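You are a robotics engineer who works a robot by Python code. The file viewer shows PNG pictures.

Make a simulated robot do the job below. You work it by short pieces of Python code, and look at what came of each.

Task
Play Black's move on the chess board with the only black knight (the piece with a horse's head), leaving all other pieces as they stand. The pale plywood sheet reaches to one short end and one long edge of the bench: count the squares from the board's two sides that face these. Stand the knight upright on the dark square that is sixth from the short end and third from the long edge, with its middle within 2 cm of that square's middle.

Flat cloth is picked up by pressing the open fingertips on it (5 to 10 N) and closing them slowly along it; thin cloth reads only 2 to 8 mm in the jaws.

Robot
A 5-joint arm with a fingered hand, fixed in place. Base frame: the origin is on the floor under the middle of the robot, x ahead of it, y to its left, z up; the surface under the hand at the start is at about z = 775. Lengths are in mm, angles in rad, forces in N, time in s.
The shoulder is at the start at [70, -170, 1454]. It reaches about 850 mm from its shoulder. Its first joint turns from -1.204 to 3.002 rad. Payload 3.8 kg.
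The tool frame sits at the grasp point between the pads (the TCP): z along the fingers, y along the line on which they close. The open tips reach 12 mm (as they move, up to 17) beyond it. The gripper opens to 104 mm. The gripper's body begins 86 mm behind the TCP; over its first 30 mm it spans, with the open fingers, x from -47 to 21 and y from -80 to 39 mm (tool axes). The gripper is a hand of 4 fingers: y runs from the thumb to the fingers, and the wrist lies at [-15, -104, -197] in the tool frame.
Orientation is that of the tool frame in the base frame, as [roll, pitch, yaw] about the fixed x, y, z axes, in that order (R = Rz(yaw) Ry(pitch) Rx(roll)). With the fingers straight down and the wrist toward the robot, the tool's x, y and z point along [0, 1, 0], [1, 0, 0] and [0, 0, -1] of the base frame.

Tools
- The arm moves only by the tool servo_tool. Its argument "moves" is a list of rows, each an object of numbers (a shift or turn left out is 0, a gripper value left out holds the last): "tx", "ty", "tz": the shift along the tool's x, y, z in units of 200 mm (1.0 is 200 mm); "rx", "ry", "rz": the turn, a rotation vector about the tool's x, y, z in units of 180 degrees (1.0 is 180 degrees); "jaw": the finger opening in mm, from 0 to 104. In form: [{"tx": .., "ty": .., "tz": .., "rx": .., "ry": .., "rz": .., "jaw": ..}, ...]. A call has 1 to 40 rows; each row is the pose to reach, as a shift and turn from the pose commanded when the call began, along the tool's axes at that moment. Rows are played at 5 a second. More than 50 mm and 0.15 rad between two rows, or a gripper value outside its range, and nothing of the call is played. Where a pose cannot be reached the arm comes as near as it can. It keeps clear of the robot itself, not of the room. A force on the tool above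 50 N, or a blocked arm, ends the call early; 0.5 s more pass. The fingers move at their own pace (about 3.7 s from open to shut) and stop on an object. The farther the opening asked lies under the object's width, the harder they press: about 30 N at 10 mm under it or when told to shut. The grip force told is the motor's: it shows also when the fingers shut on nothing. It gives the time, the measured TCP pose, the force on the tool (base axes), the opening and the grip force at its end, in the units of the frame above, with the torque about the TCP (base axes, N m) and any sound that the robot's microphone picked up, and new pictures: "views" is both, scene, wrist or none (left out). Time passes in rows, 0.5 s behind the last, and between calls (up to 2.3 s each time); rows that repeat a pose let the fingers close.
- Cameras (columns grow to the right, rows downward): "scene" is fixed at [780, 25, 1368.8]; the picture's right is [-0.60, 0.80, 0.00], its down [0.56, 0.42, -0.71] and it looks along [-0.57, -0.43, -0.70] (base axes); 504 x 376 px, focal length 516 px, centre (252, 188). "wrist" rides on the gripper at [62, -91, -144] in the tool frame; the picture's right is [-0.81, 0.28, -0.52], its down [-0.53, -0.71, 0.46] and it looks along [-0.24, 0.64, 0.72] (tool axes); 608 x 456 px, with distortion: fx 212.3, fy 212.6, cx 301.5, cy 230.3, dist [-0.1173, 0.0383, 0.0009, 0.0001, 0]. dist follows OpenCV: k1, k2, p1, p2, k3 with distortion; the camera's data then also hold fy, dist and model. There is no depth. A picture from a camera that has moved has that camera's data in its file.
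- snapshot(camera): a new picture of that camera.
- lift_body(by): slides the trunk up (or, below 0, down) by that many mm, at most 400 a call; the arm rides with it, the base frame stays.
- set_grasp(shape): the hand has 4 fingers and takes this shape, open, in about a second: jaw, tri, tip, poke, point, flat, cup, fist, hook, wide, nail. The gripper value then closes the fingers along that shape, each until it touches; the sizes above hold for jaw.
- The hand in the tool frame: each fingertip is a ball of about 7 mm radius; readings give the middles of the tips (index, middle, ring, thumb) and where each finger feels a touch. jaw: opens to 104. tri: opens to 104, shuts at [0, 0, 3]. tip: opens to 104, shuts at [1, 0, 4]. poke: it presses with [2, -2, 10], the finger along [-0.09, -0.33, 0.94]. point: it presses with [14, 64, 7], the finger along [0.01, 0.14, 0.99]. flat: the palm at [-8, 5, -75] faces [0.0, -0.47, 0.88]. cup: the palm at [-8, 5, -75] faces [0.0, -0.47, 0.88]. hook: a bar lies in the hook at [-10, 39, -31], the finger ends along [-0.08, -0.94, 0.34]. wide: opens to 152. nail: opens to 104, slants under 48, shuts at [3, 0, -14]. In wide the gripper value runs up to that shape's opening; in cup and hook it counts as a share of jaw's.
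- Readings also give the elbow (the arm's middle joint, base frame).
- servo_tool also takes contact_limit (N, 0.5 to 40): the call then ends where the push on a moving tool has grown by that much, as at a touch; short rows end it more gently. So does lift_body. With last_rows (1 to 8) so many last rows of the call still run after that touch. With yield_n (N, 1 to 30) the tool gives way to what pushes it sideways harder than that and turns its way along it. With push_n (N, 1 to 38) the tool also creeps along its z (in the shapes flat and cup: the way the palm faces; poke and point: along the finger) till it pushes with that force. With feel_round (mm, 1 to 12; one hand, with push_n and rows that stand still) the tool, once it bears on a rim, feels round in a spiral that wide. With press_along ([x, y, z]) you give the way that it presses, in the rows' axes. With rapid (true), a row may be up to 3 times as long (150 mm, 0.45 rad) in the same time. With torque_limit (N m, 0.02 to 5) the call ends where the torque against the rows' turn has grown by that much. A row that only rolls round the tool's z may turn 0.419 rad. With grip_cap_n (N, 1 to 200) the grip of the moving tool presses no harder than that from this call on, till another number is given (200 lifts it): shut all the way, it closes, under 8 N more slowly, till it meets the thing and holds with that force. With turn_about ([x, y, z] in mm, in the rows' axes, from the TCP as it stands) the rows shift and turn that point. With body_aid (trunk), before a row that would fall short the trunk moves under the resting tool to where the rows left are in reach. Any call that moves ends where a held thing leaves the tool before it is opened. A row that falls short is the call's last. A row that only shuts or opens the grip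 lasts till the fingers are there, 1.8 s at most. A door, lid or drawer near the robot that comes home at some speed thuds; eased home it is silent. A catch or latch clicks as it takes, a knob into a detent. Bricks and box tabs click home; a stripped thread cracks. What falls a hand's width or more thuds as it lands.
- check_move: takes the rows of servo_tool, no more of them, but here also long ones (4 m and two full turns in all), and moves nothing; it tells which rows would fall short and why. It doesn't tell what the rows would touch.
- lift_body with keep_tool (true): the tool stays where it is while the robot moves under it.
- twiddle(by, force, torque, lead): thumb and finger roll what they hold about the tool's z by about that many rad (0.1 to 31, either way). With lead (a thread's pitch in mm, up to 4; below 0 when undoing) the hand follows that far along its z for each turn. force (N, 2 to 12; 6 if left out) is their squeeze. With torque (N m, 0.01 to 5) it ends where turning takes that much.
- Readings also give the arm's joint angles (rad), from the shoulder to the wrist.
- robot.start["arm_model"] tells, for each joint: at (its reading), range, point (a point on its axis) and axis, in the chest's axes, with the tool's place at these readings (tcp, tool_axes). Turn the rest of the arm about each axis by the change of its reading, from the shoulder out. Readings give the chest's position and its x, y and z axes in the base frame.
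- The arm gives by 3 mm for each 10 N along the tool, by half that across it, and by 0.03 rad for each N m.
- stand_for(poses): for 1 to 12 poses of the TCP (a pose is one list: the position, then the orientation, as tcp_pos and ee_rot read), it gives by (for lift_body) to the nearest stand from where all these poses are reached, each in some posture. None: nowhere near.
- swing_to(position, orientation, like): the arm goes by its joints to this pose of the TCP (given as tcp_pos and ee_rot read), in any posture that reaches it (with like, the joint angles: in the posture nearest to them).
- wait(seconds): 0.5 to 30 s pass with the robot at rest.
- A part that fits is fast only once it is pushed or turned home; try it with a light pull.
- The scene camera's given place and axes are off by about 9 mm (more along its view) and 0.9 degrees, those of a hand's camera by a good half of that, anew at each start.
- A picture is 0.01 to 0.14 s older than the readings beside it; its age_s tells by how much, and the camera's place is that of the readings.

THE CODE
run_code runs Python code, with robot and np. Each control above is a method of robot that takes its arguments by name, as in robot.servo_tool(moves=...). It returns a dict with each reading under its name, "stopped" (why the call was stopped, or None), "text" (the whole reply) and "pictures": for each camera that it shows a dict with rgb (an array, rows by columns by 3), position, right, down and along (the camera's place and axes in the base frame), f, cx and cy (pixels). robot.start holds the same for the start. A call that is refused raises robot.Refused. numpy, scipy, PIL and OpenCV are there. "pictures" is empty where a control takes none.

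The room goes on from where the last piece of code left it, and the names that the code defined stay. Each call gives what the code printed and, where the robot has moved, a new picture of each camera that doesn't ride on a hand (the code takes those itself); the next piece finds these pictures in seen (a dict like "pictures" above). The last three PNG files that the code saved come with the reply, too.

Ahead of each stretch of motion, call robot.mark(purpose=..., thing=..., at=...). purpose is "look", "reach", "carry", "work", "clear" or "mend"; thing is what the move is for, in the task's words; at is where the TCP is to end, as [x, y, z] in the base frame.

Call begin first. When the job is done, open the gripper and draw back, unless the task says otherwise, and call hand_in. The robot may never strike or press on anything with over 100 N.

Request:
begin()

```text
The code runs in /workdir/runs/start0.
t: 0.0
tcp_pos: [252.4, -354.0, 946.4]
ee_rot: [3.142, -0.001, 1.57]
wrist_force: [-0.2, 0.6, -0.5]
torque: [0.04, 0.01, 0.0]
width: 103.6
gripper_force: 0.0
shape: jaw
fingertips: [[4.5, 57.9, 3.3], [-11.5, 58.7, 4.5], [-28.3, 59.0, 0.1], [0.2, -58.8, 1.6]]
joint angles: [-0.925, 1.011, 0.0, 2.054, 0.0, -0.483, 1.011]
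elbow: [-55.8, -459.1, 1322.5]
trunk travel left (down, up): [-906.0, 34.0]
chest position: [-1.2, -1.1, 1452.8]
chest axes: [[1.0, 0.0, 0.0], [0.0, 1.0, 0.0002], [0.0, -0.0002, 1.0]]
at 0 s; pictures: scene
```

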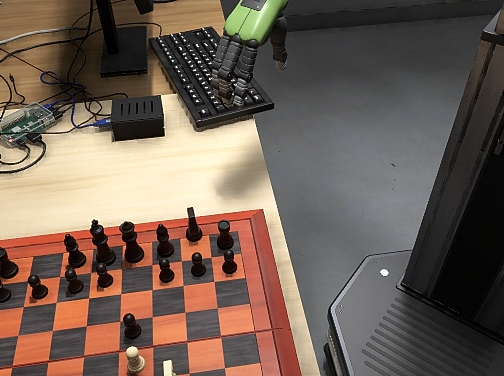

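```python
from PIL import Image
import cv2
print(robot.start.keys())
print(robot.start['text'])
print(robot.start['arm_model'])
s=robot.snapshot(camera='scene'); w=robot.snapshot(camera='wrist')
print(s.keys())
S=s['pictures']['scene']; W=w['pictures']['wrist']
for P in (S,W):
    print({k:v for k,v in P.items() if k!='rgb'})
Image.fromarray(S['rgb']).resize((1512,1128),Image.LANCZOS).save('s.png')
Image.fromarray(W['rgb']).resize((1216,912),Image.LANCZOS).save('w.png')
```

```text
dict_keys(['stopped', 'text', 't', 'tcp_pos', 'ee_rot', 'wrist_force', 'torque', 'width', 'gripper_force', 'shape', 'fingertips', 'joint angles', 'elbow', 'trunk travel left (down, up)', 'chest position', 'chest axes', 'pictures', 'arm_model'])
t: 0.0
tcp_pos: [252.4, -354.0, 946.4]
ee_rot: [3.142, -0.001, 1.57]
wrist_force: [-0.2, 0.6, -0.5]
torque: [0.04, 0.01, 0.0]
width: 103.6
gripper_force: 0.0
shape: jaw
fingertips: [[4.5, 57.9, 3.3], [-11.5, 58.7, 4.5], [-28.3, 59.0, 0.1], [0.2, -58.8, 1.6]]
joint angles: [-0.925, 1.011, 0.0, 2.054, 0.0, -0.483, 1.011]
elbow: [-55.8, -459.1, 1322.5]
trunk travel left (down, up): [-906.0, 34.0]
chest position: [-1.2, -1.1, 1452.8]
chest axes: [[1.0, 0.0, 0.0], [0.0, 1.0, 0.0002], [0.0, -0.0002, 1.0]]
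{'at': [-0.92502, 1.00985, 0.0, 2.05443, 0.0, -0.48363, 1.00985], 'range': [[-1.15192, 2.96706], [-0.40143, 2.56563], [0.0, 0.0], [0.03491, 2.51327], [0.0, 0.0], [-2.00713, 2.00713], [-3.00197, 3.00197]], 'point': [[70.0, -100.1, 0.1], [70.0, -169.2, 0.1], [26.7, -255.5, -32.5], [-56.4, -456.7, -132.2], [7.0, -443.3, -202.3], [147.7, -367.4, -309.9], [180.8, -367.4, -353.8]], 'axis': [[0.0, -1.0, 0.0002], [-0.6018, 0.0002, 0.7987], [0.0, 0.0, 0.0], [0.6762, -0.5319, 0.5097], [0.0, 0.0, 0.0], [0.6762, -0.5319, 0.5097], [0.6018, -0.0002, -0.7987]], 'slides': [False, False, False, False, False, False, False], 'tcp': [252.2, -352.5, -507.1], 'tool_axes': [[0.0, 1.0, -0.0002], [1.0, 0.0, 0.0], [0.0, -0.0002, -1.0]]}
dict_keys(['stopped', 'text', 'taken', 'pictures'])
{'position': array([ 780. ,   25. , 1368.8]), 'right': array([-0.5987,  0.801 ,  0.    ]), 'down': array([ 0.5632,  0.4209, -0.7111]), 'along': array([-0.5696, -0.4257, -0.7031]), 'f': 516.5, 'cx': 252.0, 'cy': 188.0, 'age_s': 0.089}
{'position': array([ 162.3, -291.4, 1089. ]), 'right': array([ 0.273 , -0.8108,  0.5178]), 'down': array([-0.7137, -0.5315, -0.4561]), 'along': array([ 0.645 , -0.2451, -0.7238]), 'f': 212.3, 'cx': 301.5, 'cy': 230.3, 'fy': 212.6, 'dist': array([-1.173e-01,  3.830e-02,  9.000e-04,  1.000e-04,  0.000e+00]), 'model': 'radial', 'age_s': 0.083}
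at 0 s; pictures: s.png, w.png
```

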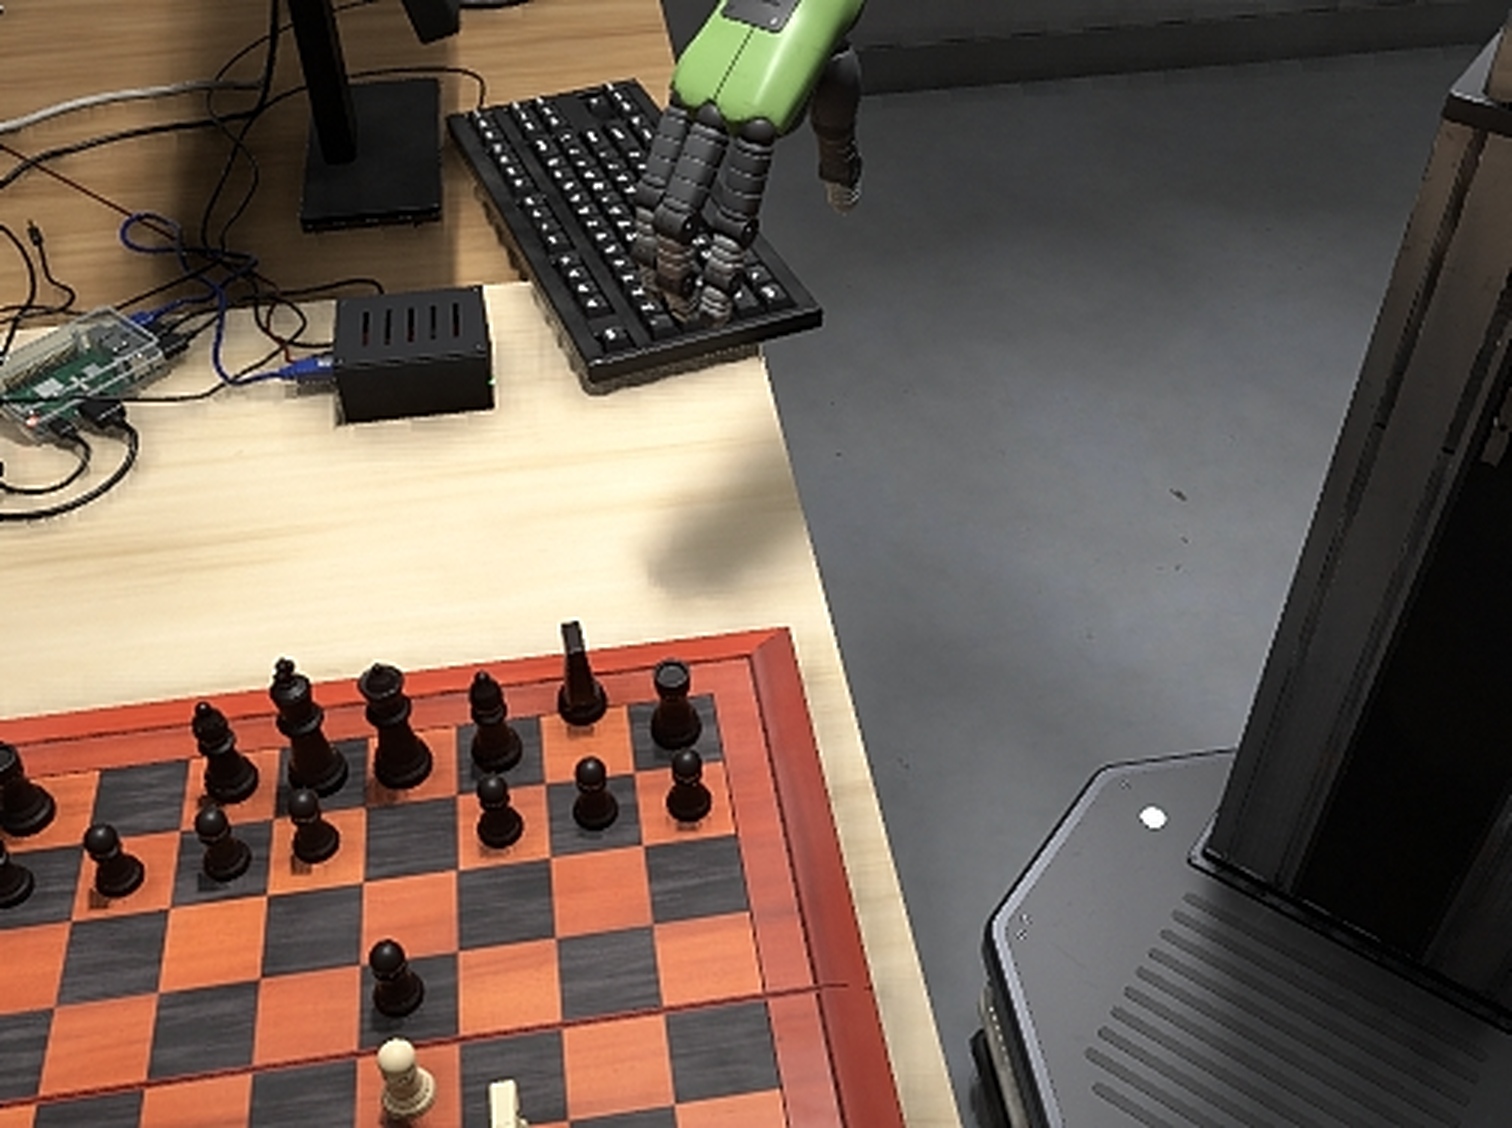

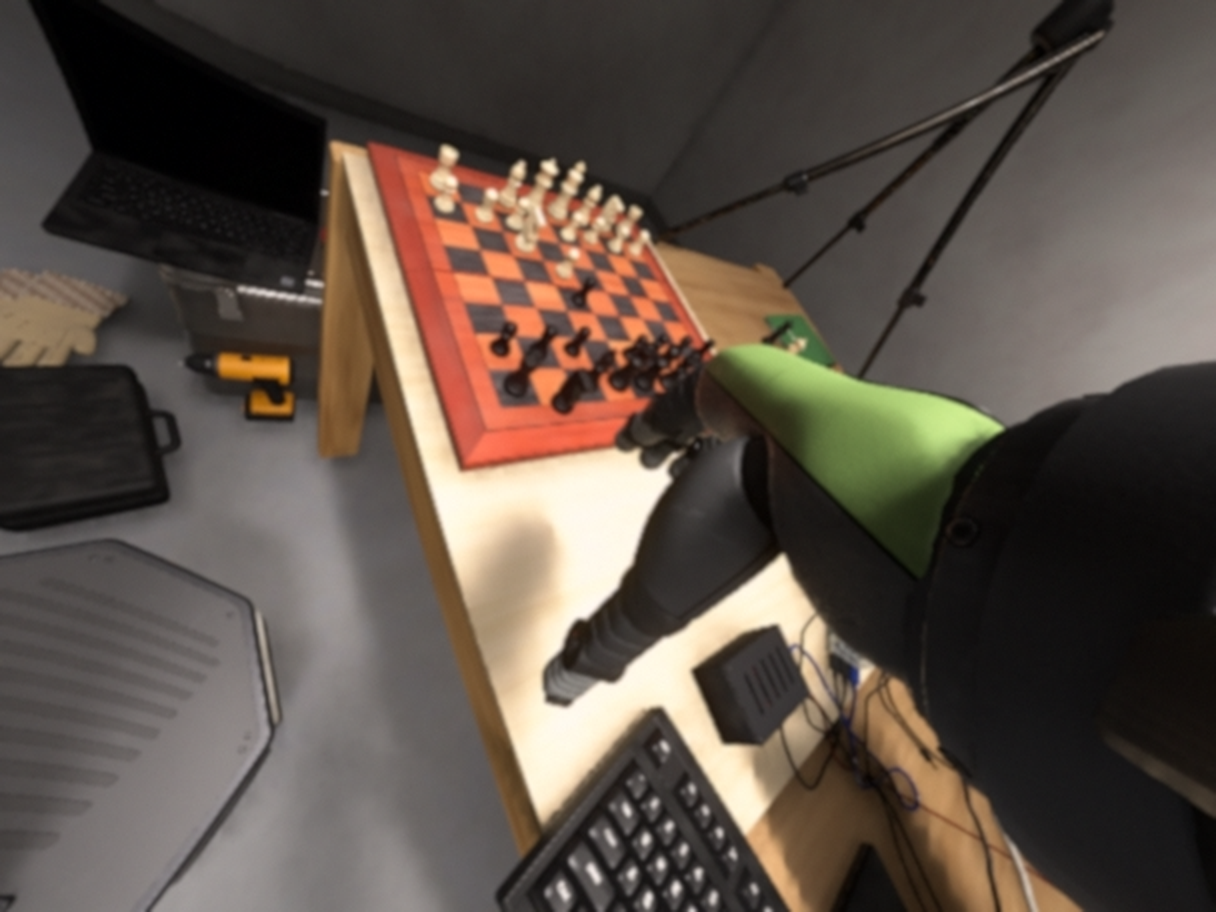

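```python
def crop(P,x0,y0,x1,y1,k,name,gamma=1.0):
    im=P['rgb'][y0:y1,x0:x1].astype(float)/255
    im=(im**gamma*255).astype(np.uint8)
    Image.fromarray(im).resize(((x1-x0)*k,(y1-y0)*k),Image.BICUBIC).save(name)
def avg(cam,n=6):
    ps=[robot.snapshot(camera=cam)['pictures'][cam] for i in range(n)]
    P=dict(ps[0]); P['rgb']=np.mean([p['rgb'].astype(float) for p in ps],0).round().astype(np.uint8); return P
S0=avg('scene'); W0=avg('wrist')
crop(S0,140,190,280,320,9,'a.png',0.6)
crop(W0,170,60,370,250,6,'b.png',0.7)
def ray(P,u,v):
    if 'dist' in P:
        K=np.array([[P['f'],0,P['cx']],[0,P['fy'],P['cy']],[0,0,1]])
        x,y=cv2.undistortPointsIter(np.array([[[u,v]]],float),K,np.array(P['dist']),None,None,(3,100,1e-9))[0,0]
    else:
        x=(u-P['cx'])/P['f']; y=(v-P['cy'])/P['f']
    d=P['along']+x*P['right']+y*P['down']
    return d/np.linalg.norm(d)
def onz(P,u,v,z):
    d=ray(P,u,v); return P['position']+d*(z-P['position'][2])/d[2]
for z in (775,795):
    print(z,onz(S0,582/3,705/3,z),onz(S0,505/3,905/3,z),onz(S0,790/3,628/3,z),onz(W0,463/2,468/2,z),onz(W0,565/2,402/2,z))
```

```text
775 [ 431.11726907 -344.16607264  775.        ] [ 539.13865986 -294.71553286  775.        ] [ 326.44467173 -291.76474682  775.        ] [ 350.17488594 -285.72011052  775.        ] [ 481.62048986 -335.25321083  775.        ]
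795 [ 442.86811888 -331.73205201  795.        ] [ 547.25120079 -283.94707436  795.        ] [ 341.72103846 -281.09567484  795.        ] [ 338.2083327  -286.08188692  795.        ] [ 461.28160515 -332.46001269  795.        ]
at 0 s; pictures: a.png, b.png
```

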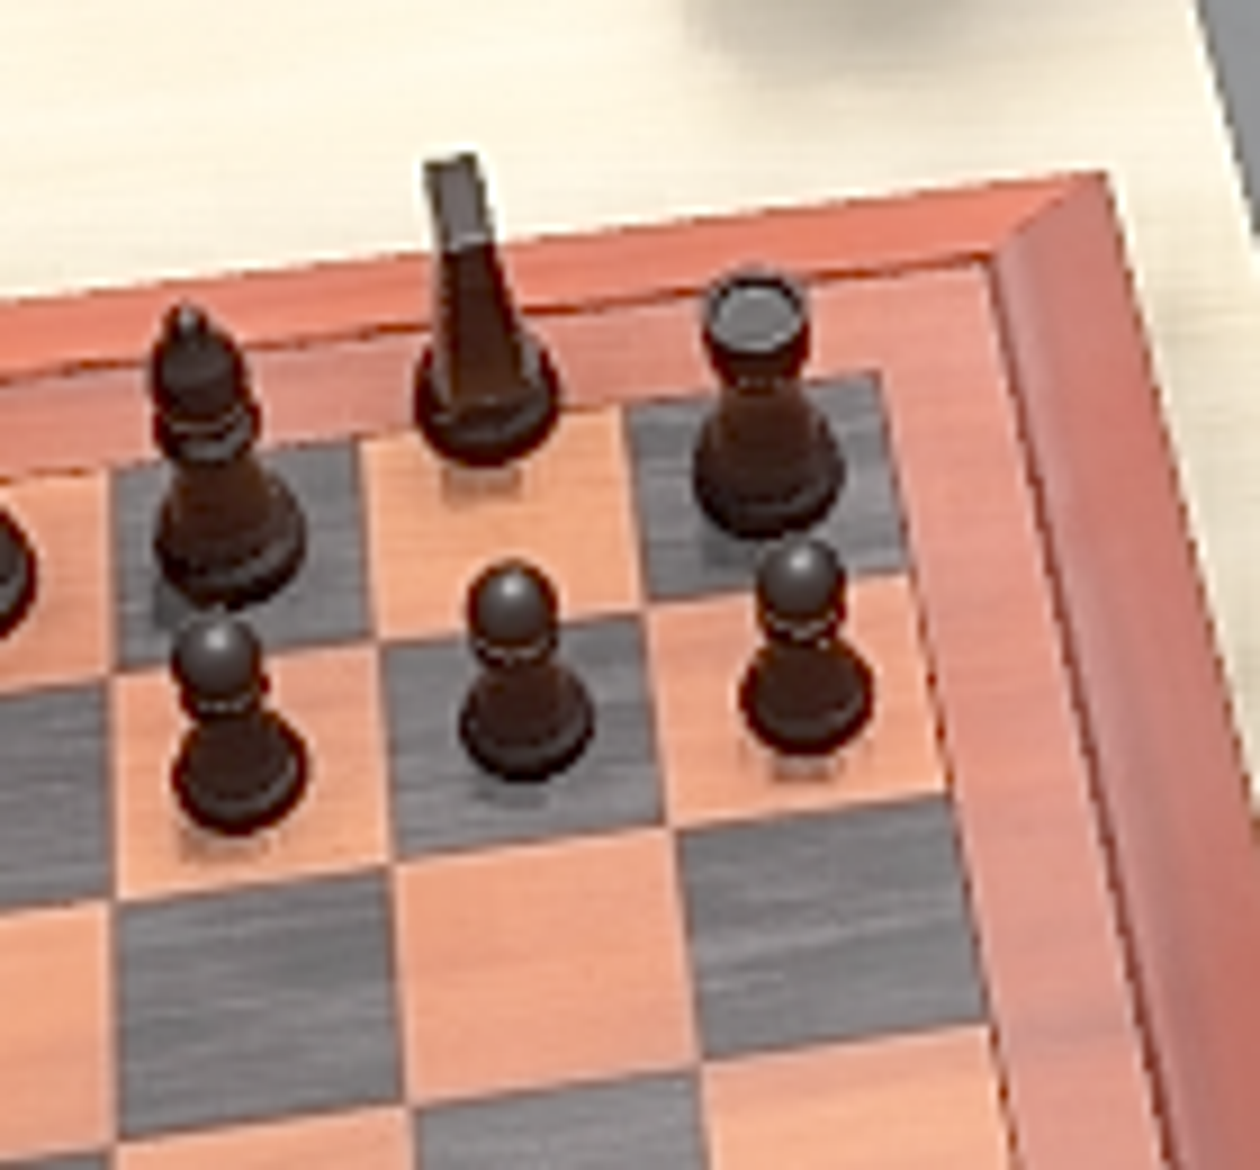

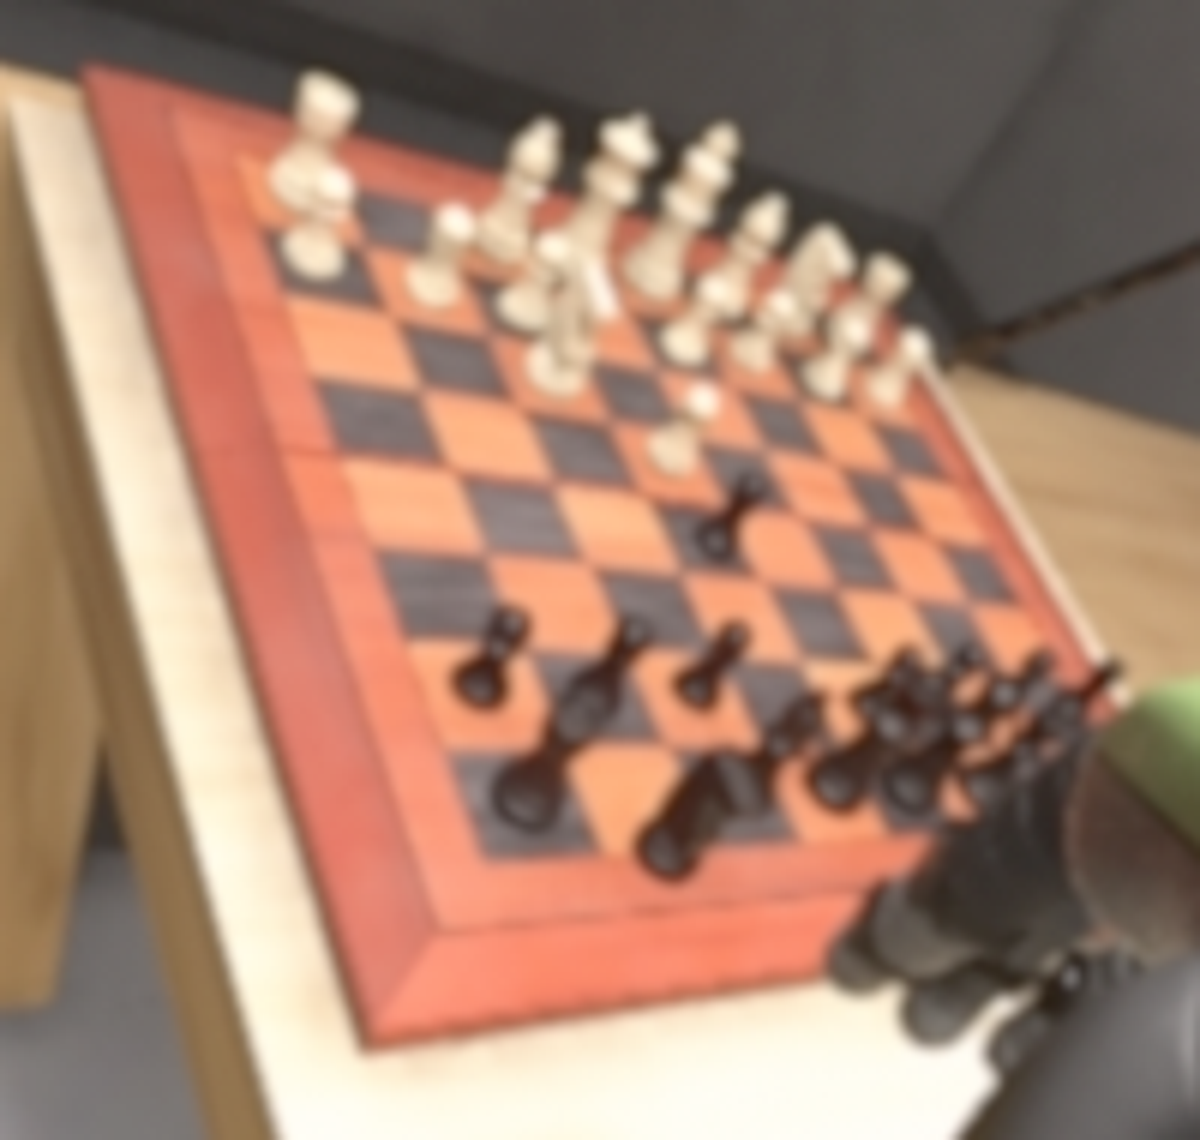

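```python
from scipy.optimize import least_squares
from scipy.spatial.transform import Rotation as Rot
sc={(0,0):(880,371),(1,0):(624,405),(2,0):(358,437),(3,0):(109,466),(0,1):(913,573),(1,1):(645,607),(2,1):(376,643),(3,1):(112,677),(0,2):(951,792),(1,2):(670,827),(2,2):(391,864),(3,2):(114,902),(0,3):(990,1024),(1,3):(699,1066),(2,3):(408,1103),(3,3):(114,1146)}
ij=np.array(list(sc.keys()),float); uv=np.array(list(sc.values()),float)/9+[140,190]-0.5
H,_=cv2.findHomography(ij,uv)
def refine(P,pts,win=4):
    g=P['rgb'][...,0].astype(np.float32)
    return cv2.cornerSubPix(g,np.array(pts,np.float32).reshape(-1,1,2).copy(),(win,win),(-1,-1),(3,100,1e-3)).reshape(-1,2)
ijS=np.array([(1,1),(2,1),(3,1),(1,2),(2,2),(3,2),(4,2),(5,2),(6,2),(7,2),(1,3),(2,3),(3,3),(4,3),(5,3),(6,3),(7,3),(1,5)],float)
p0=cv2.perspectiveTransform(ijS[None],H)[0]
ok=p0[:,1]<370; ijS=ijS[ok]; p0=p0[ok]
uvS=refine(S0,p0)
H,_=cv2.findHomography(ijS,uvS); print(np.round(cv2.perspectiveTransform(ijS[None],H)[0]-uvS,2).T)
print(np.round(cv2.perspectiveTransform(ij[None],H)[0]-uv,2).T)
uvS=uvS+0.5
wc={(1,3):(489,556),(2,3):(588,566),(3,3):(683,573),(4,3):(770,585),(1,4):(455,470),(2,4):(556,482),(1,5):(420,393),(2,5):(523,410),(1,2):(524,645),(5,3):(832,590),(1,6):(392,315),(3,5):(605,420),(4,2):(800,660)}
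ijW=np.array(list(wc.keys()),float); p0=np.array(list(wc.values()),float)/6+[170,60]-0.5
uvW=refine(W0,p0,4); print(np.round(uvW-p0,1).T)
def proj(P,X):
    X=np.atleast_2d(X)-P['position']
    x=X@P['right']/(X@P['along']); y=X@P['down']/(X@P['along'])
    if 'dist' in P:
        k1,k2,p1,p2,k3=P['dist']; r2=x*x+y*y; s=1+k1*r2+k2*r2*r2+k3*r2**3
        x,y=x*s+2*p1*x*y+p2*(r2+2*x*x), y*s+p1*(r2+2*y*y)+2*p2*x*y
    return np.c_[P['cx']+P['f']*x,P['cy']+P.get('fy',P['f'])*y]
for z in (790,800):
    print(z)
    for a,b in zip(ijW,uvW): print(a,onz(W0,*b,z).round(1)[:2],onz(S0,*(cv2.perspectiveTransform(a[None,None],H)[0,0]+.5),z).round(1)[:2])
```

```text
[[-0.06  0.06 -0.19 -0.16  0.35  0.08  0.08  0.07  0.02 -0.13 -0.27  0.42
   0.61 -1.28  0.11  0.18  0.14 -0.03]
 [ 0.    0.14 -0.04 -0.07  0.02  0.03  0.02 -0.05 -0.12  0.01  0.05 -0.06
  -0.05 -0.11  0.09  0.05  0.07  0.02]]
[[-1.14 -0.65  0.58 -0.47 -1.   -0.24  0.22 -0.29 -1.11 -0.05  0.33  0.04
  -0.98 -0.06  0.37  0.64]
 [ 0.66  0.26  0.13  0.37  0.37  0.25 -0.03 -0.04 -0.03  0.07  0.01 -0.1
   0.16 -0.15  0.16 -0.12]]
[[-0.5  0.3 -0.1 -1.7 -0.5 -0.3  0.2 -1.1  0.7  0.9 -0.2  1.  -0.2]
 [-0.  -0.1 -0.1 -0.8 -0.   0.2 -0.5 -0.7  0.1 -0.1  0.2  0.4  0.8]]
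790
[1. 3.] [ 534.9 -223.5] [ 514.4 -228.9]
[2. 3.] [ 565.5 -253.5] [ 544.  -257.4]
[3. 3.] [ 596.6 -282.8] [ 573.5 -286.1]
[4. 3.] [ 625.  -310.2] [ 603.1 -314.7]
[1. 4.] [ 564.7 -193.4] [ 543.3 -199.5]
[2. 4.] [ 595.2 -223.5] [ 572.8 -228. ]
[1. 5.] [ 594.7 -163.6] [ 572.1 -170.1]
[2. 5.] [ 623.5 -192. ] [ 601.6 -198.6]
[1. 2.] [ 508.  -254.3] [ 485.5 -258.3]
[5. 3.] [ 655.3 -340.9] [ 632.7 -343.4]
[1. 6.] [ 623.9 -133.3] [ 600.9 -140.9]
[3. 5.] [ 654.9 -223.1] [ 631.2 -227.2]
[4. 2.] [ 592.3 -341. ] [ 574.2 -344.3]
800
[1. 3.] [ 522.4 -225.8] [ 519.  -224.5]
[2. 3.] [ 552.  -254.7] [ 548.  -252.6]
[3. 3.] [ 582.1 -283.1] [ 577.1 -280.7]
[4. 3.] [ 609.5 -309.5] [ 606.1 -308.8]
[1. 4.] [ 551.2 -196.7] [ 547.4 -195.6]
[2. 4.] [ 580.8 -225.7] [ 576.4 -223.6]
[1. 5.] [ 580.2 -167.9] [ 575.7 -166.8]
[2. 5.] [ 608.1 -195.3] [ 604.7 -194.8]
[1. 2.] [ 496.4 -255.5] [ 490.6 -253.4]
[5. 3.] [ 638.8 -339.2] [ 635.3 -337. ]
[1. 6.] [ 608.4 -138.6] [ 604. -138.]
[3. 5.] [ 638.4 -225.4] [ 633.7 -222.8]
[4. 2.] [ 577.9 -339.3] [ 577.7 -337.9]
at 0 s; pictures: none, as the robot has not moved
```

```python
def adj(P,d):
    Q=dict(P); R=Rot.from_rotvec(d[3:6]).as_matrix()
    Q['position']=P['position']+d[:3]
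    for k in('right','down','along'): Q[k]=R@P[k]
    return Q
def B(b,ij,h=0):
    ij=np.atleast_2d(ij); x,y,z,th,s=b
    ei=np.array([np.cos(th),np.sin(th)]); ej=np.array([-np.sin(th),np.cos(th)])
    xy=np.array([x,y])+s*(ij[:,:1]*ei+ij[:,1:2]*ej)
    return np.c_[xy,np.full(len(xy),z+h)]
def res(p):
    b=p[:5]; a=p[5:11]; c=p[11:17]
    return np.r_[(proj(adj(S0,a),B(b,ijS))-uvS).ravel()/0.3,(proj(adj(S0,a),B(b,ij))-uv-.5).ravel()/0.4,(proj(adj(W0,c),B(b,ijW))-uvW).ravel()/0.5,a[:3]/6,a[3:]/0.009,c[:3]/3,c[3:]/0.005]
r=least_squares(res,np.r_[405,-280,800,-0.78,40,np.zeros(12)],loss='soft_l1')
print(r.x.round(4),r.cost); print(np.sqrt(np.diag(np.linalg.inv(r.jac.T@r.jac))).round(3))
bd=r.x[:5]; Sa=adj(S0,r.x[5:11]); Wa=adj(W0,r.x[11:17])
print('target',B(bd,[2.5,2.5]))
def tri(obs):
    A=np.zeros((3,3)); b=np.zeros(3)
    for P,u,v in obs:
        d=ray(P,u,v); M=np.eye(3)-np.outer(d,d); A+=M; b+=M@P['position']
    X=np.linalg.solve(A,b); return X,[ (proj(P,X)[0]-[u,v]).round(1) for P,u,v in obs]
print('knight base',onz(Sa,140+487/9,190+405/9,bd[2]+3),onz(Wa,170+668/6-.5,60+850/6-.5,bd[2]+3))
am=robot.start['arm_model']; act=[0,1,3,5,6]
ch0=np.array(robot.start['chest position'])
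def fk(q,dz=0,full=False):
    R=np.eye(3); t=np.zeros(3); pts=[]
    for k,i in enumerate(act):
        ax=np.array(am['axis'][i]); ax=ax/np.linalg.norm(ax); p=np.array(am['point'][i])
        pts.append(R@p+t+ch0+[0,0,dz])
        Ri=Rot.from_rotvec(ax*(q[k]-am['at'][i])).as_matrix()
        t=R@(p-Ri@p)+t; R=R@Ri
    out=(R@np.array(am['tcp'])+t+ch0+[0,0,dz], R@np.array(am['tool_axes']).T)
    return out+(np.array(pts),) if full else out
q0=np.array(am['at'])[act]; lo=np.array(am['range'])[act,0]; hi=np.array(am['range'])[act,1]
print(fk(q0))
def ikdown(p,dz,q=q0,zdir=(0,0,-1)):
    f=lambda q:np.r_[fk(q,dz)[0]-p,200*(fk(q,dz)[1][:,2]-zdir)]
    r=least_squares(f,q,bounds=(lo,hi)); R=fk(r.x,dz)[1]
    return r.x.round(3),round(r.cost,2),np.degrees(np.arctan2(R[1,1],R[0,1])).round(1)
for dz in (30,0,-50,-100,-150,-200,-250,-300,-350):
    print(dz,ikdown([449,-327,845],dz),ikdown([549,-280,845],dz))
crop(S0,175,198,215,250,22,'a.png',0.5)
crop(W0,262,170,312,215,22,'b.png',0.5)
crop(W0,245,85,325,135,16,'c.png',1.3)
```

```text
[ 4.104110e+02 -2.859296e+02  7.996858e+02 -7.765000e-01  4.067040e+01
 -4.274000e-01  2.458000e+00 -1.737000e+00 -9.800000e-03 -9.200000e-03
  2.300000e-03  1.067000e-01 -5.790000e-01  4.212000e-01 -1.800000e-03
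 -9.000000e-04 -1.900000e-03] 21.16626554754174
[3.555e+00 3.656e+00 5.051e+00 6.000e-03 4.060e-01 5.470e+00 4.726e+00
 4.358e+00 4.000e-03 3.000e-03 6.000e-03 2.937e+00 2.915e+00 2.853e+00
 5.000e-03 5.000e-03 5.000e-03]
target [[ 554.19700803 -284.65599355  799.68584035]]
knight base [ 453.66581123 -329.83538942  802.68584035] [ 451.6181616  -330.46632046  802.68584035]
(array([ 251. , -353.6,  945.7]), array([[ 0.e+00,  1.e+00,  0.e+00],
       [ 1.e+00,  0.e+00, -2.e-04],
       [-2.e-04,  0.e+00, -1.e+00]]))
30 (array([-0.032,  0.292,  1.274, -0.656,  0.498]), np.float64(0.0), np.float64(-22.9)) (array([ 0.29 ,  0.177,  0.904, -0.572,  0.285]), np.float64(0.0), np.float64(-16.1))
0 (array([-0.066,  0.314,  1.42 , -0.776,  0.539]), np.float64(0.0), np.float64(-24.3)) (array([ 0.241,  0.189,  1.087, -0.71 ,  0.308]), np.float64(0.0), np.float64(-16.9))
-50 (array([-0.098,  0.353,  1.626, -0.969,  0.61 ]), np.float64(0.0), np.float64(-27.1)) (array([ 0.2  ,  0.209,  1.323, -0.91 ,  0.345]), np.float64(0.0), np.float64(-18.4))
-100 (array([-0.1  ,  0.392,  1.8  , -1.163,  0.684]), np.float64(0.0), np.float64(-30.7)) (array([ 0.192,  0.228,  1.507, -1.094,  0.378]), np.float64(0.0), np.float64(-20.2))
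-150 (array([-0.072,  0.427,  1.947, -1.366,  0.756]), np.float64(0.0), np.float64(-35.1)) (array([ 0.212,  0.247,  1.657, -1.27 ,  0.408]), np.float64(0.0), np.float64(-22.1))
-200 (array([-1.152,  2.443,  2.067, -0.727,  2.67 ]), np.float64(91.4), np.float64(-14.9)) (array([ 0.256,  0.263,  1.778, -1.442,  0.431]), np.float64(0.0), np.float64(-24.1))
-250 (array([-0.99 ,  2.297,  2.135, -0.657,  2.392]), np.float64(0.0), np.float64(-6.6)) (array([-1.021,  2.566,  1.923, -0.451,  2.722]), np.float64(888.83), np.float64(-8.9))
-300 (array([-0.793,  2.135,  1.828,  0.36 ,  1.394]), np.float64(0.0), np.float64(54.3)) (array([-0.907,  2.566,  1.946, -0.36 ,  2.598]), np.float64(257.49), np.float64(-1.2))
-350 (array([-0.782,  2.284,  1.65 ,  0.834,  1.099]), np.float64(0.0), np.float64(83.4)) (array([-0.79 ,  2.566,  1.937, -0.208,  2.472]), np.float64(26.0), np.float64(7.5))
at 0 s; pictures: a.png, b.png, c.png
```

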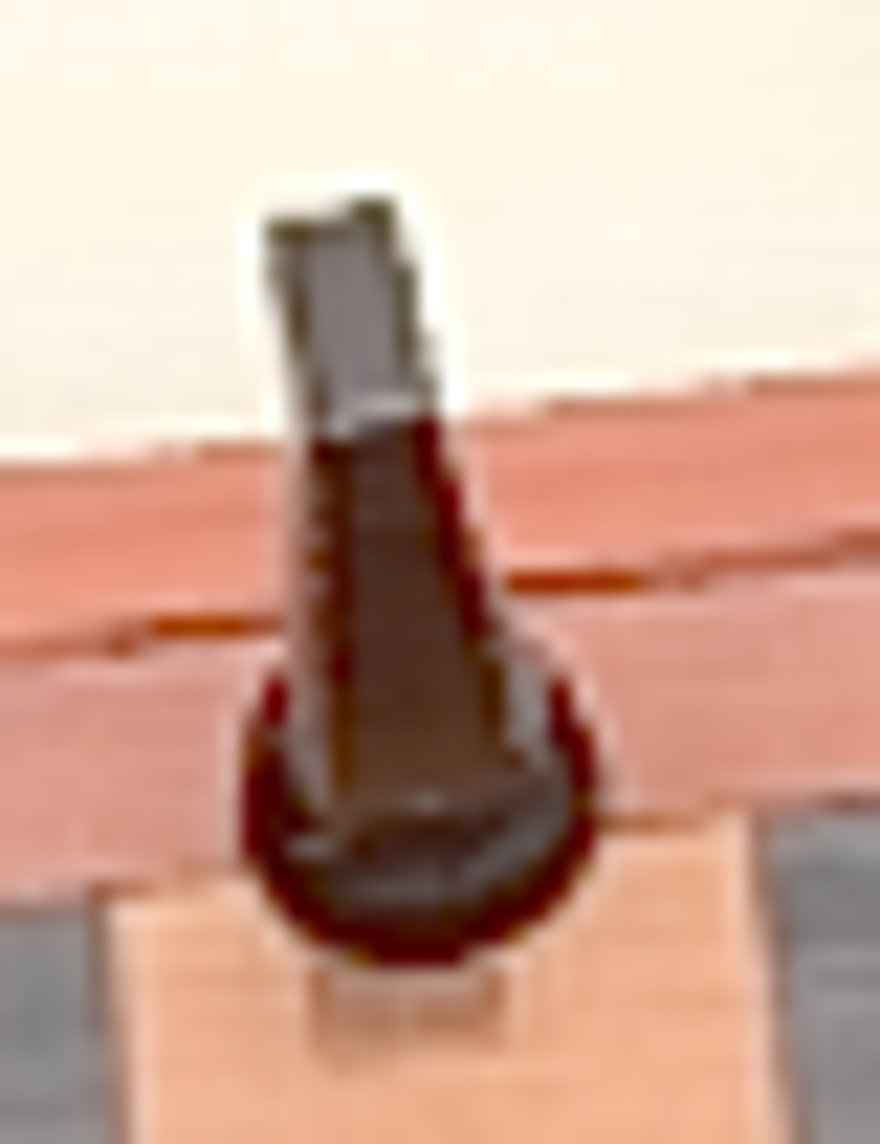

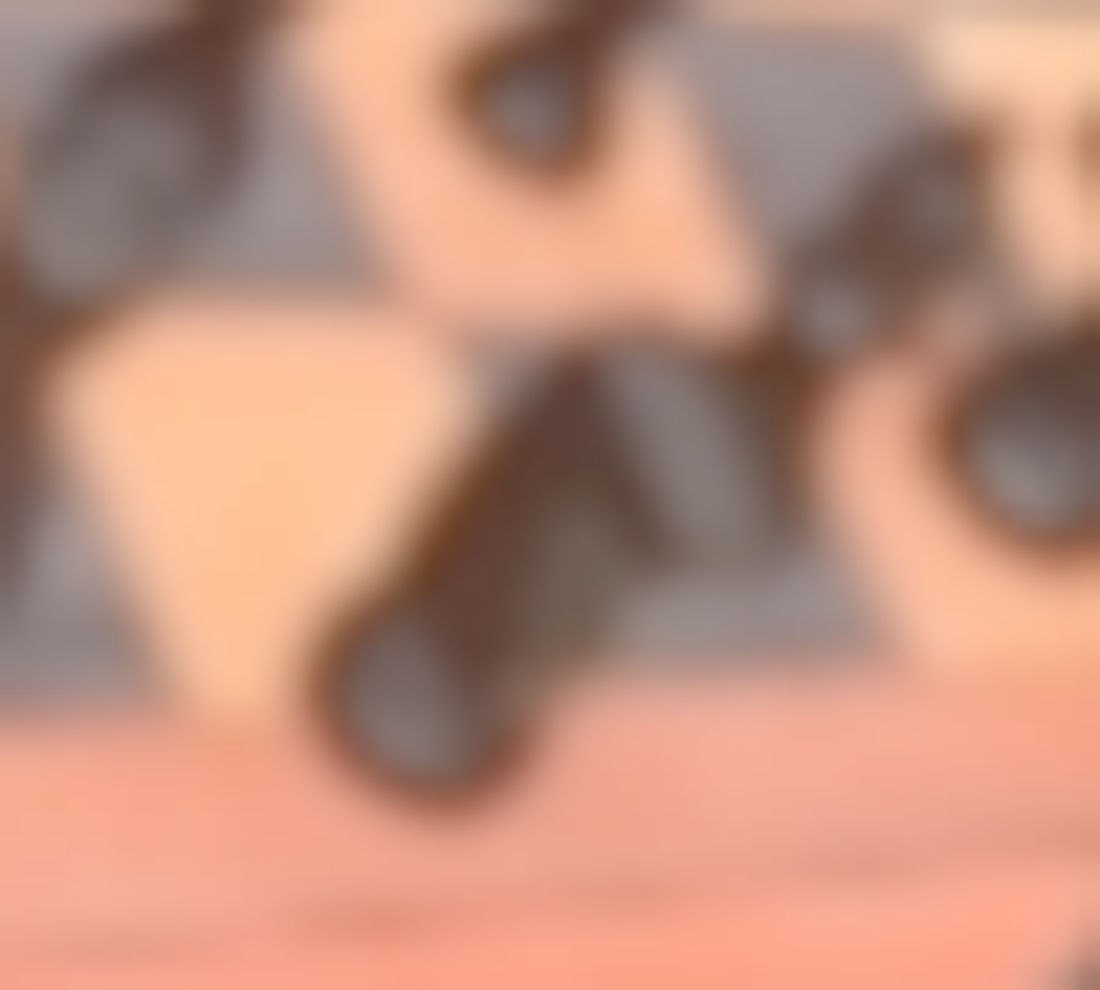

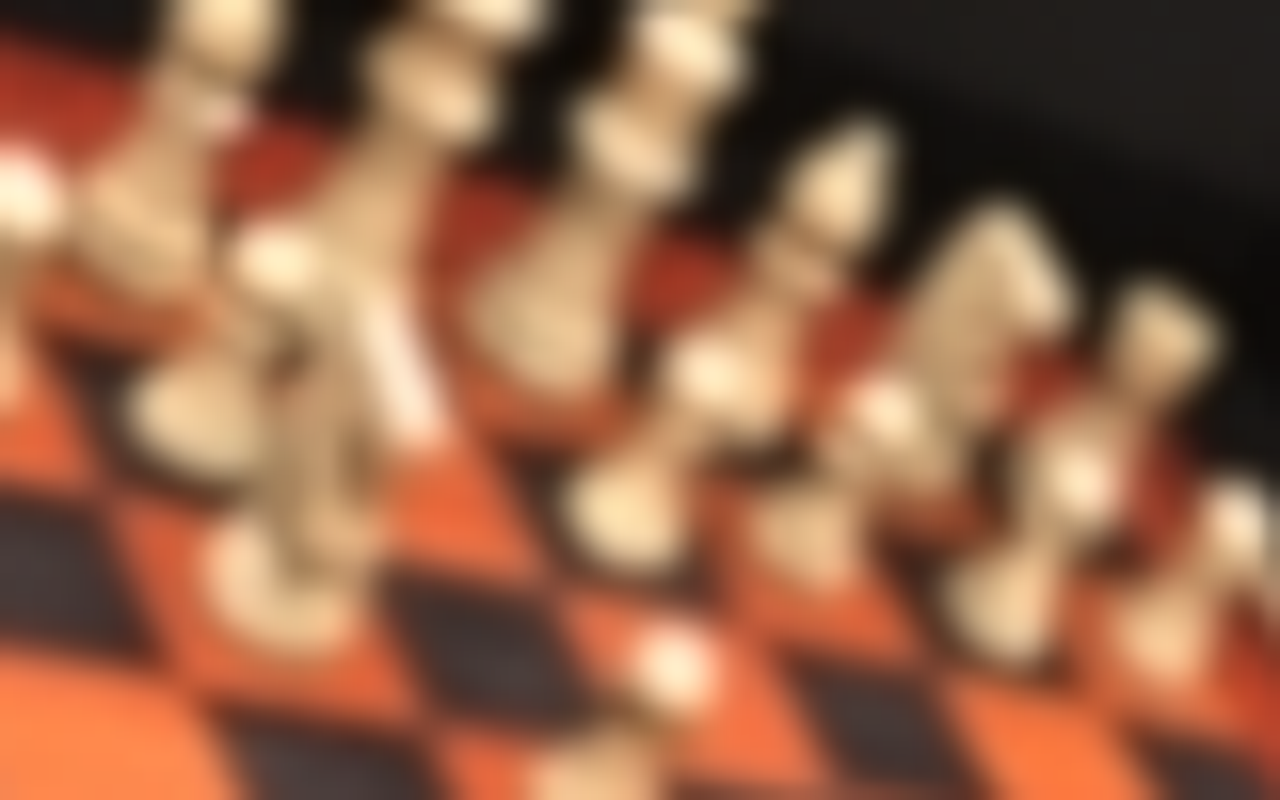

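```python
sA=lambda X,Y:(Sa,175+X/22,198+Y/22); wA=lambda X,Y:(Wa,262+X/22-.5,170+Y/22-.5)
s9=lambda X,Y:(Sa,140+X/9,190+Y/9); w6=lambda X,Y:(Wa,170+X/6-.5,60+Y/6-.5)
print('ridge',tri([sA(372,415),wA(632,340)])); print('snout',tri([sA(332,210),wA(728,555)]))
def height(base,P,u,v):
    hs=np.arange(0,120,.25); p=proj(P,np.c_[np.tile(base[:2],(len(hs),1)),bd[2]+hs]); e=np.hypot(*(p-[u,v]).T); return hs[e.argmin()],e.min().round(1)
pcs={}
for n,b,t in [('knight',(487,400),(467,241)),('rook',(768,472),(756,312)),('bishop',(229,541),(184,310)),('pf',(239,771),(216,655)),('pg',(527,720),(512,605)),('ph',(807,692),(801,580))]:
    X=onz(*s9(*b),bd[2]+4); pcs[n]=X; print(n,X.round(1),height(X,*s9(*t)))
print('ridge ends',onz(*sA(305,432),852),onz(*sA(440,405),852)); print('snout ends',onz(*sA(262,220),843),onz(*sA(397,198),843))
print('neck foot',onz(*sA(322,825),810),onz(*sA(530,785),810))
def ikY(p,dz,yaw,q=np.array([-0.066,0.314,1.42,-0.776,0.539])):
    yd=np.array([np.cos(np.radians(yaw)),np.sin(np.radians(yaw)),0])
    f=lambda q:np.r_[fk(q,dz)[0]-p,200*(fk(q,dz)[1][:,1]-yd)]
    r=least_squares(f,q,bounds=(lo,hi)); R=fk(r.x,dz)[1]
    return r.x.round(3),round(r.cost,2),R[:,2].round(3),np.degrees(np.arcsin(R[2,0])).round(1)
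for dz in (0,-50,-100,-150,-200):
    print(dz,ikY([453,-330,840],dz,-44))
```

```text
ridge (array([ 455.91431526, -326.13959212,  845.33285134]), [array([0.3, 0.2]), array([0.2, 0. ])])
snout (array([ 443.16899488, -341.20562344,  843.43078023]), [array([0.2, 0.1]), array([0.2, 0. ])])
knight [ 453.5 -329.9  803.7] (np.float64(41.5), np.float64(0.3))
rook [ 438.5 -284.8  803.7] (np.float64(41.75), np.float64(0.0))
bishop [ 498.3 -343.2  803.7] (np.float64(57.75), np.float64(0.4))
pf [ 528.7 -312.1  803.7] (np.float64(32.0), np.float64(0.3))
pg [ 496.5 -283.9  803.7] (np.float64(31.75), np.float64(0.2))
ph [ 467.9 -253.6  803.7] (np.float64(31.0), np.float64(0.2))
ridge ends [ 463.51292173 -324.45023952  852.        ] [ 456.96910852 -319.26370197  852.        ]
snout ends [ 446.1444264  -344.85619851  843.        ] [ 439.66573916 -339.2238882   843.        ]
neck foot [ 462.30273172 -329.67670498  810.        ] [ 451.91320704 -321.14185684  810.        ]
0 (array([-0.107,  0.338,  1.376, -0.629,  1.021]), np.float64(0.0), array([ 0.211,  0.219, -0.953]), np.float64(17.7))
-50 (array([-0.139,  0.378,  1.599, -0.858,  1.024]), np.float64(0.0), array([ 0.176,  0.182, -0.967]), np.float64(14.7))
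-100 (array([-0.132,  0.413,  1.781, -1.092,  1.005]), np.float64(0.0), array([ 0.13 ,  0.135, -0.982]), np.float64(10.8))
-150 (array([-0.089,  0.44 ,  1.928, -1.327,  0.963]), np.float64(0.0), array([ 0.081,  0.084, -0.993]), np.float64(6.7))
-200 (array([-0.016,  0.458,  2.045, -1.553,  0.904]), np.float64(0.0), array([ 0.034,  0.035, -0.999]), np.float64(2.8))
at 0 s; pictures: none, as the robot has not moved
```

```python
robot.mark(purpose='reach',thing='black knight',at=[453,-330,836])
o=robot.set_grasp(shape='tip'); print(o['text'])
S1=avg('scene'); W1=avg('wrist')
crop(S1,190,0,310,125,9,'a.png',0.6)
crop(W1,0,0,608,456,2,'b.png',0.7)
```

```text
t: 0.9
tcp_pos: [252.3, -354.0, 946.4]
ee_rot: [3.142, -0.001, 1.57]
wrist_force: [-0.7, 0.3, -0.1]
torque: [0.03, 0.02, -0.01]
width: 103.5
gripper_force: 0.0
shape: tip
fingertips: [[0.4, 57.7, 2.0], [-8.8, -2.7, -43.5], [-25.5, -6.3, -50.2], [0.2, -58.8, 1.6]]
joint angles: [-0.925, 1.009, 0.0, 2.054, 0.0, -0.483, 1.009]
elbow: [-55.8, -459.1, 1322.5]
trunk travel left (down, up): [-906.0, 34.0]
chest position: [-1.3, -1.1, 1452.8]
chest axes: [[1.0, 0.0, 0.0], [0.0, 1.0, 0.0003], [0.0, -0.0003, 1.0]]
at 1 s; pictures: scene, a.png, b.png
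```

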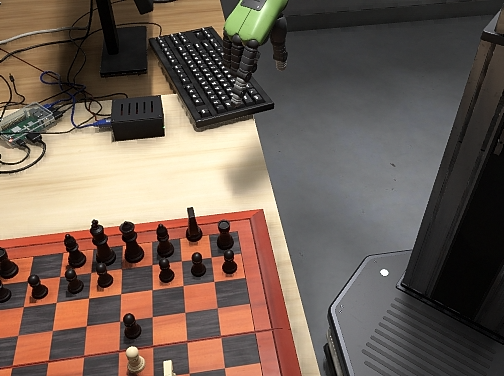

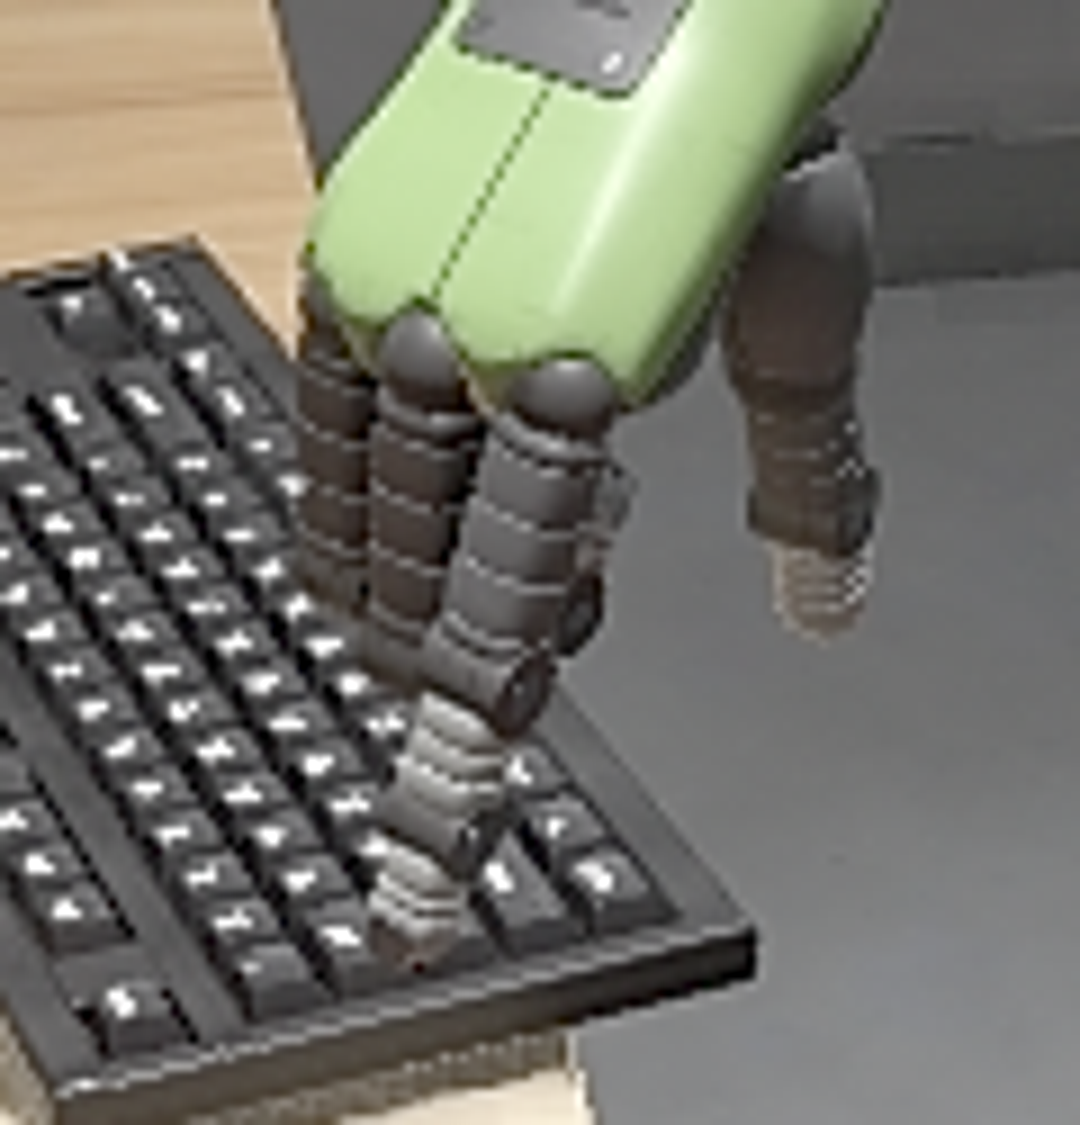

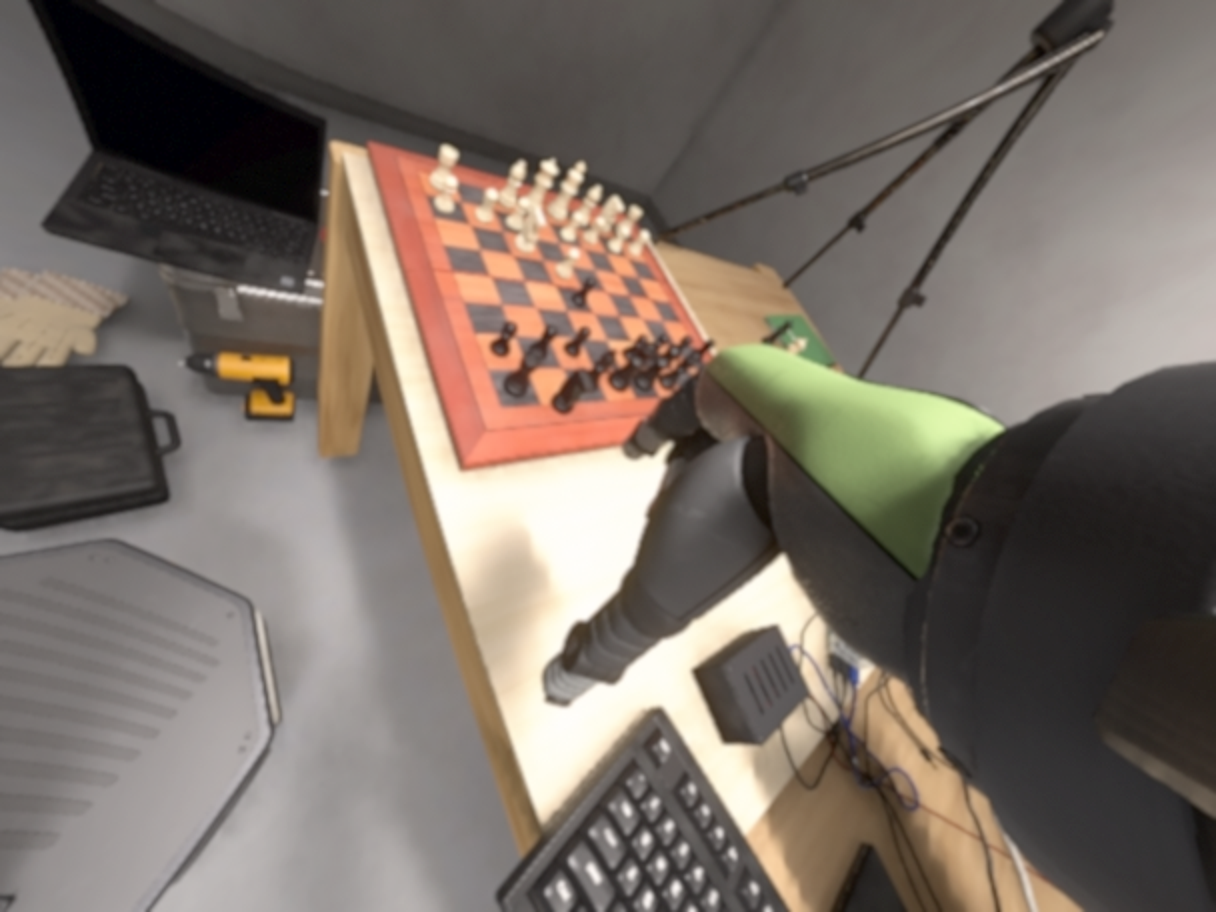

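```python
def pose(o): return np.array(o['tcp_pos']),Rot.from_euler('xyz',o['ee_rot']).as_matrix()
def rows(base,poses,jaws=None):
    p0,R0=base; out=[]
    for k,(p,R) in enumerate(poses):
        t=R0.T@(p-p0)/200; rv=Rot.from_matrix(R0.T@R).as_rotvec()/np.pi
        d=dict(zip(('tx','ty','tz','rx','ry','rz'),map(float,np.r_[t,rv])))
        if jaws is not None: d['jaw']=float(jaws[k])
        out.append(d)
    return out
def solveY(p,dz,yaw,q):
    yd=np.array([np.cos(np.radians(yaw)),np.sin(np.radians(yaw)),0])
    f=lambda q:np.r_[fk(q,dz)[0]-p,200*(fk(q,dz)[1][:,1]-yd)]
    r=least_squares(f,q,bounds=(lo,hi)); assert r.cost<0.5,r.cost
    return r.x,fk(r.x,dz)[1]
ease=lambda n:(1-np.cos(np.pi*np.arange(1,n+1)/n))/2
p0,R0=pose(o); pre=np.array([452.,-331,885]); q=q0.copy(); P=[]; J=[]
c=np.array([430,-337,940.])
for s_ in ease(14):
    p=(1-s_)**2*p0+2*s_*(1-s_)*c+s_**2*pre
    u=(p[0]-p0[0])/(pre[0]-p0[0])
    q,R=solveY(p,0,-40*u,q); P.append((p,R)); J.append(104+(34-104)*u)
    print(p.round(),q.round(2),R[:,2].round(2),fk(q,0,True)[2][[2,4]].round().tolist())
mv=rows((p0,R0),P,J)
print(robot.check_move(moves=mv)['text'])
```

```text
[ 257. -354.  946.] [-0.88  0.94  2.08 -0.59  0.92] [-0.   -0.07 -1.  ] [[-66.0, -445.0, 1303.0], [185.0, -357.0, 1100.0]]
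[ 270. -352.  946.] [-0.79  0.83  2.1  -0.73  0.79] [-0.01 -0.14 -0.99] [[-73.0, -421.0, 1271.0], [199.0, -342.0, 1100.0]]
[ 289. -350.  944.] [-0.68  0.72  2.1  -0.86  0.69] [-0.02 -0.17 -0.98] [[-69.0, -395.0, 1237.0], [220.0, -329.0, 1098.0]]
[ 314. -348.  942.] [-0.57  0.63  2.07 -0.97  0.65] [-0.04 -0.17 -0.98] [[-53.0, -371.0, 1206.0], [247.0, -321.0, 1096.0]]
[ 340. -345.  939.] [-0.46  0.56  2.02 -1.04  0.64] [-0.05 -0.14 -0.99] [[-31.0, -351.0, 1182.0], [275.0, -316.0, 1093.0]]
[ 367. -342.  934.] [-0.36  0.5   1.95 -1.08  0.67] [-0.04 -0.09 -0.99] [[-8.0, -335.0, 1164.0], [301.0, -314.0, 1088.0]]
[ 391. -340.  928.] [-0.28  0.46  1.88 -1.08  0.72] [-0.02 -0.04 -1.  ] [[13.0, -322.0, 1153.0], [324.0, -314.0, 1082.0]]
[ 411. -337.  920.] [-0.22  0.43  1.81 -1.06  0.77] [ 0.01  0.01 -1.  ] [[30.0, -313.0, 1146.0], [342.0, -314.0, 1073.0]]
[ 427. -335.  912.] [-0.18  0.41  1.74 -1.03  0.82] [ 0.04  0.06 -1.  ] [[42.0, -306.0, 1141.0], [354.0, -315.0, 1064.0]]
[ 438. -334.  904.] [-0.15  0.39  1.69 -0.98  0.86] [ 0.07  0.09 -0.99] [[51.0, -301.0, 1139.0], [362.0, -316.0, 1055.0]]
[ 445. -332.  896.] [-0.13  0.38  1.64 -0.94  0.89] [ 0.09  0.11 -0.99] [[56.0, -297.0, 1137.0], [367.0, -317.0, 1046.0]]
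[ 449. -332.  890.] [-0.12  0.37  1.61 -0.91  0.9 ] [ 0.11  0.13 -0.99] [[59.0, -295.0, 1136.0], [369.0, -317.0, 1039.0]]
[ 451. -331.  886.] [-0.12  0.37  1.59 -0.89  0.91] [ 0.11  0.14 -0.98] [[60.0, -293.0, 1135.0], [370.0, -318.0, 1035.0]]
[ 452. -331.  885.] [-0.12  0.37  1.58 -0.88  0.91] [ 0.12  0.14 -0.98] [[61.0, -293.0, 1135.0], [370.0, -318.0, 1033.0]]
every row is in reach
fingertips at the last pose, as now bent (base frame): [[497.0, -366.0, 882.0], [439.0, -340.0, 926.0], [425.0, -351.0, 930.0], [407.0, -291.0, 883.0]]
at 1 s; pictures: scene
```

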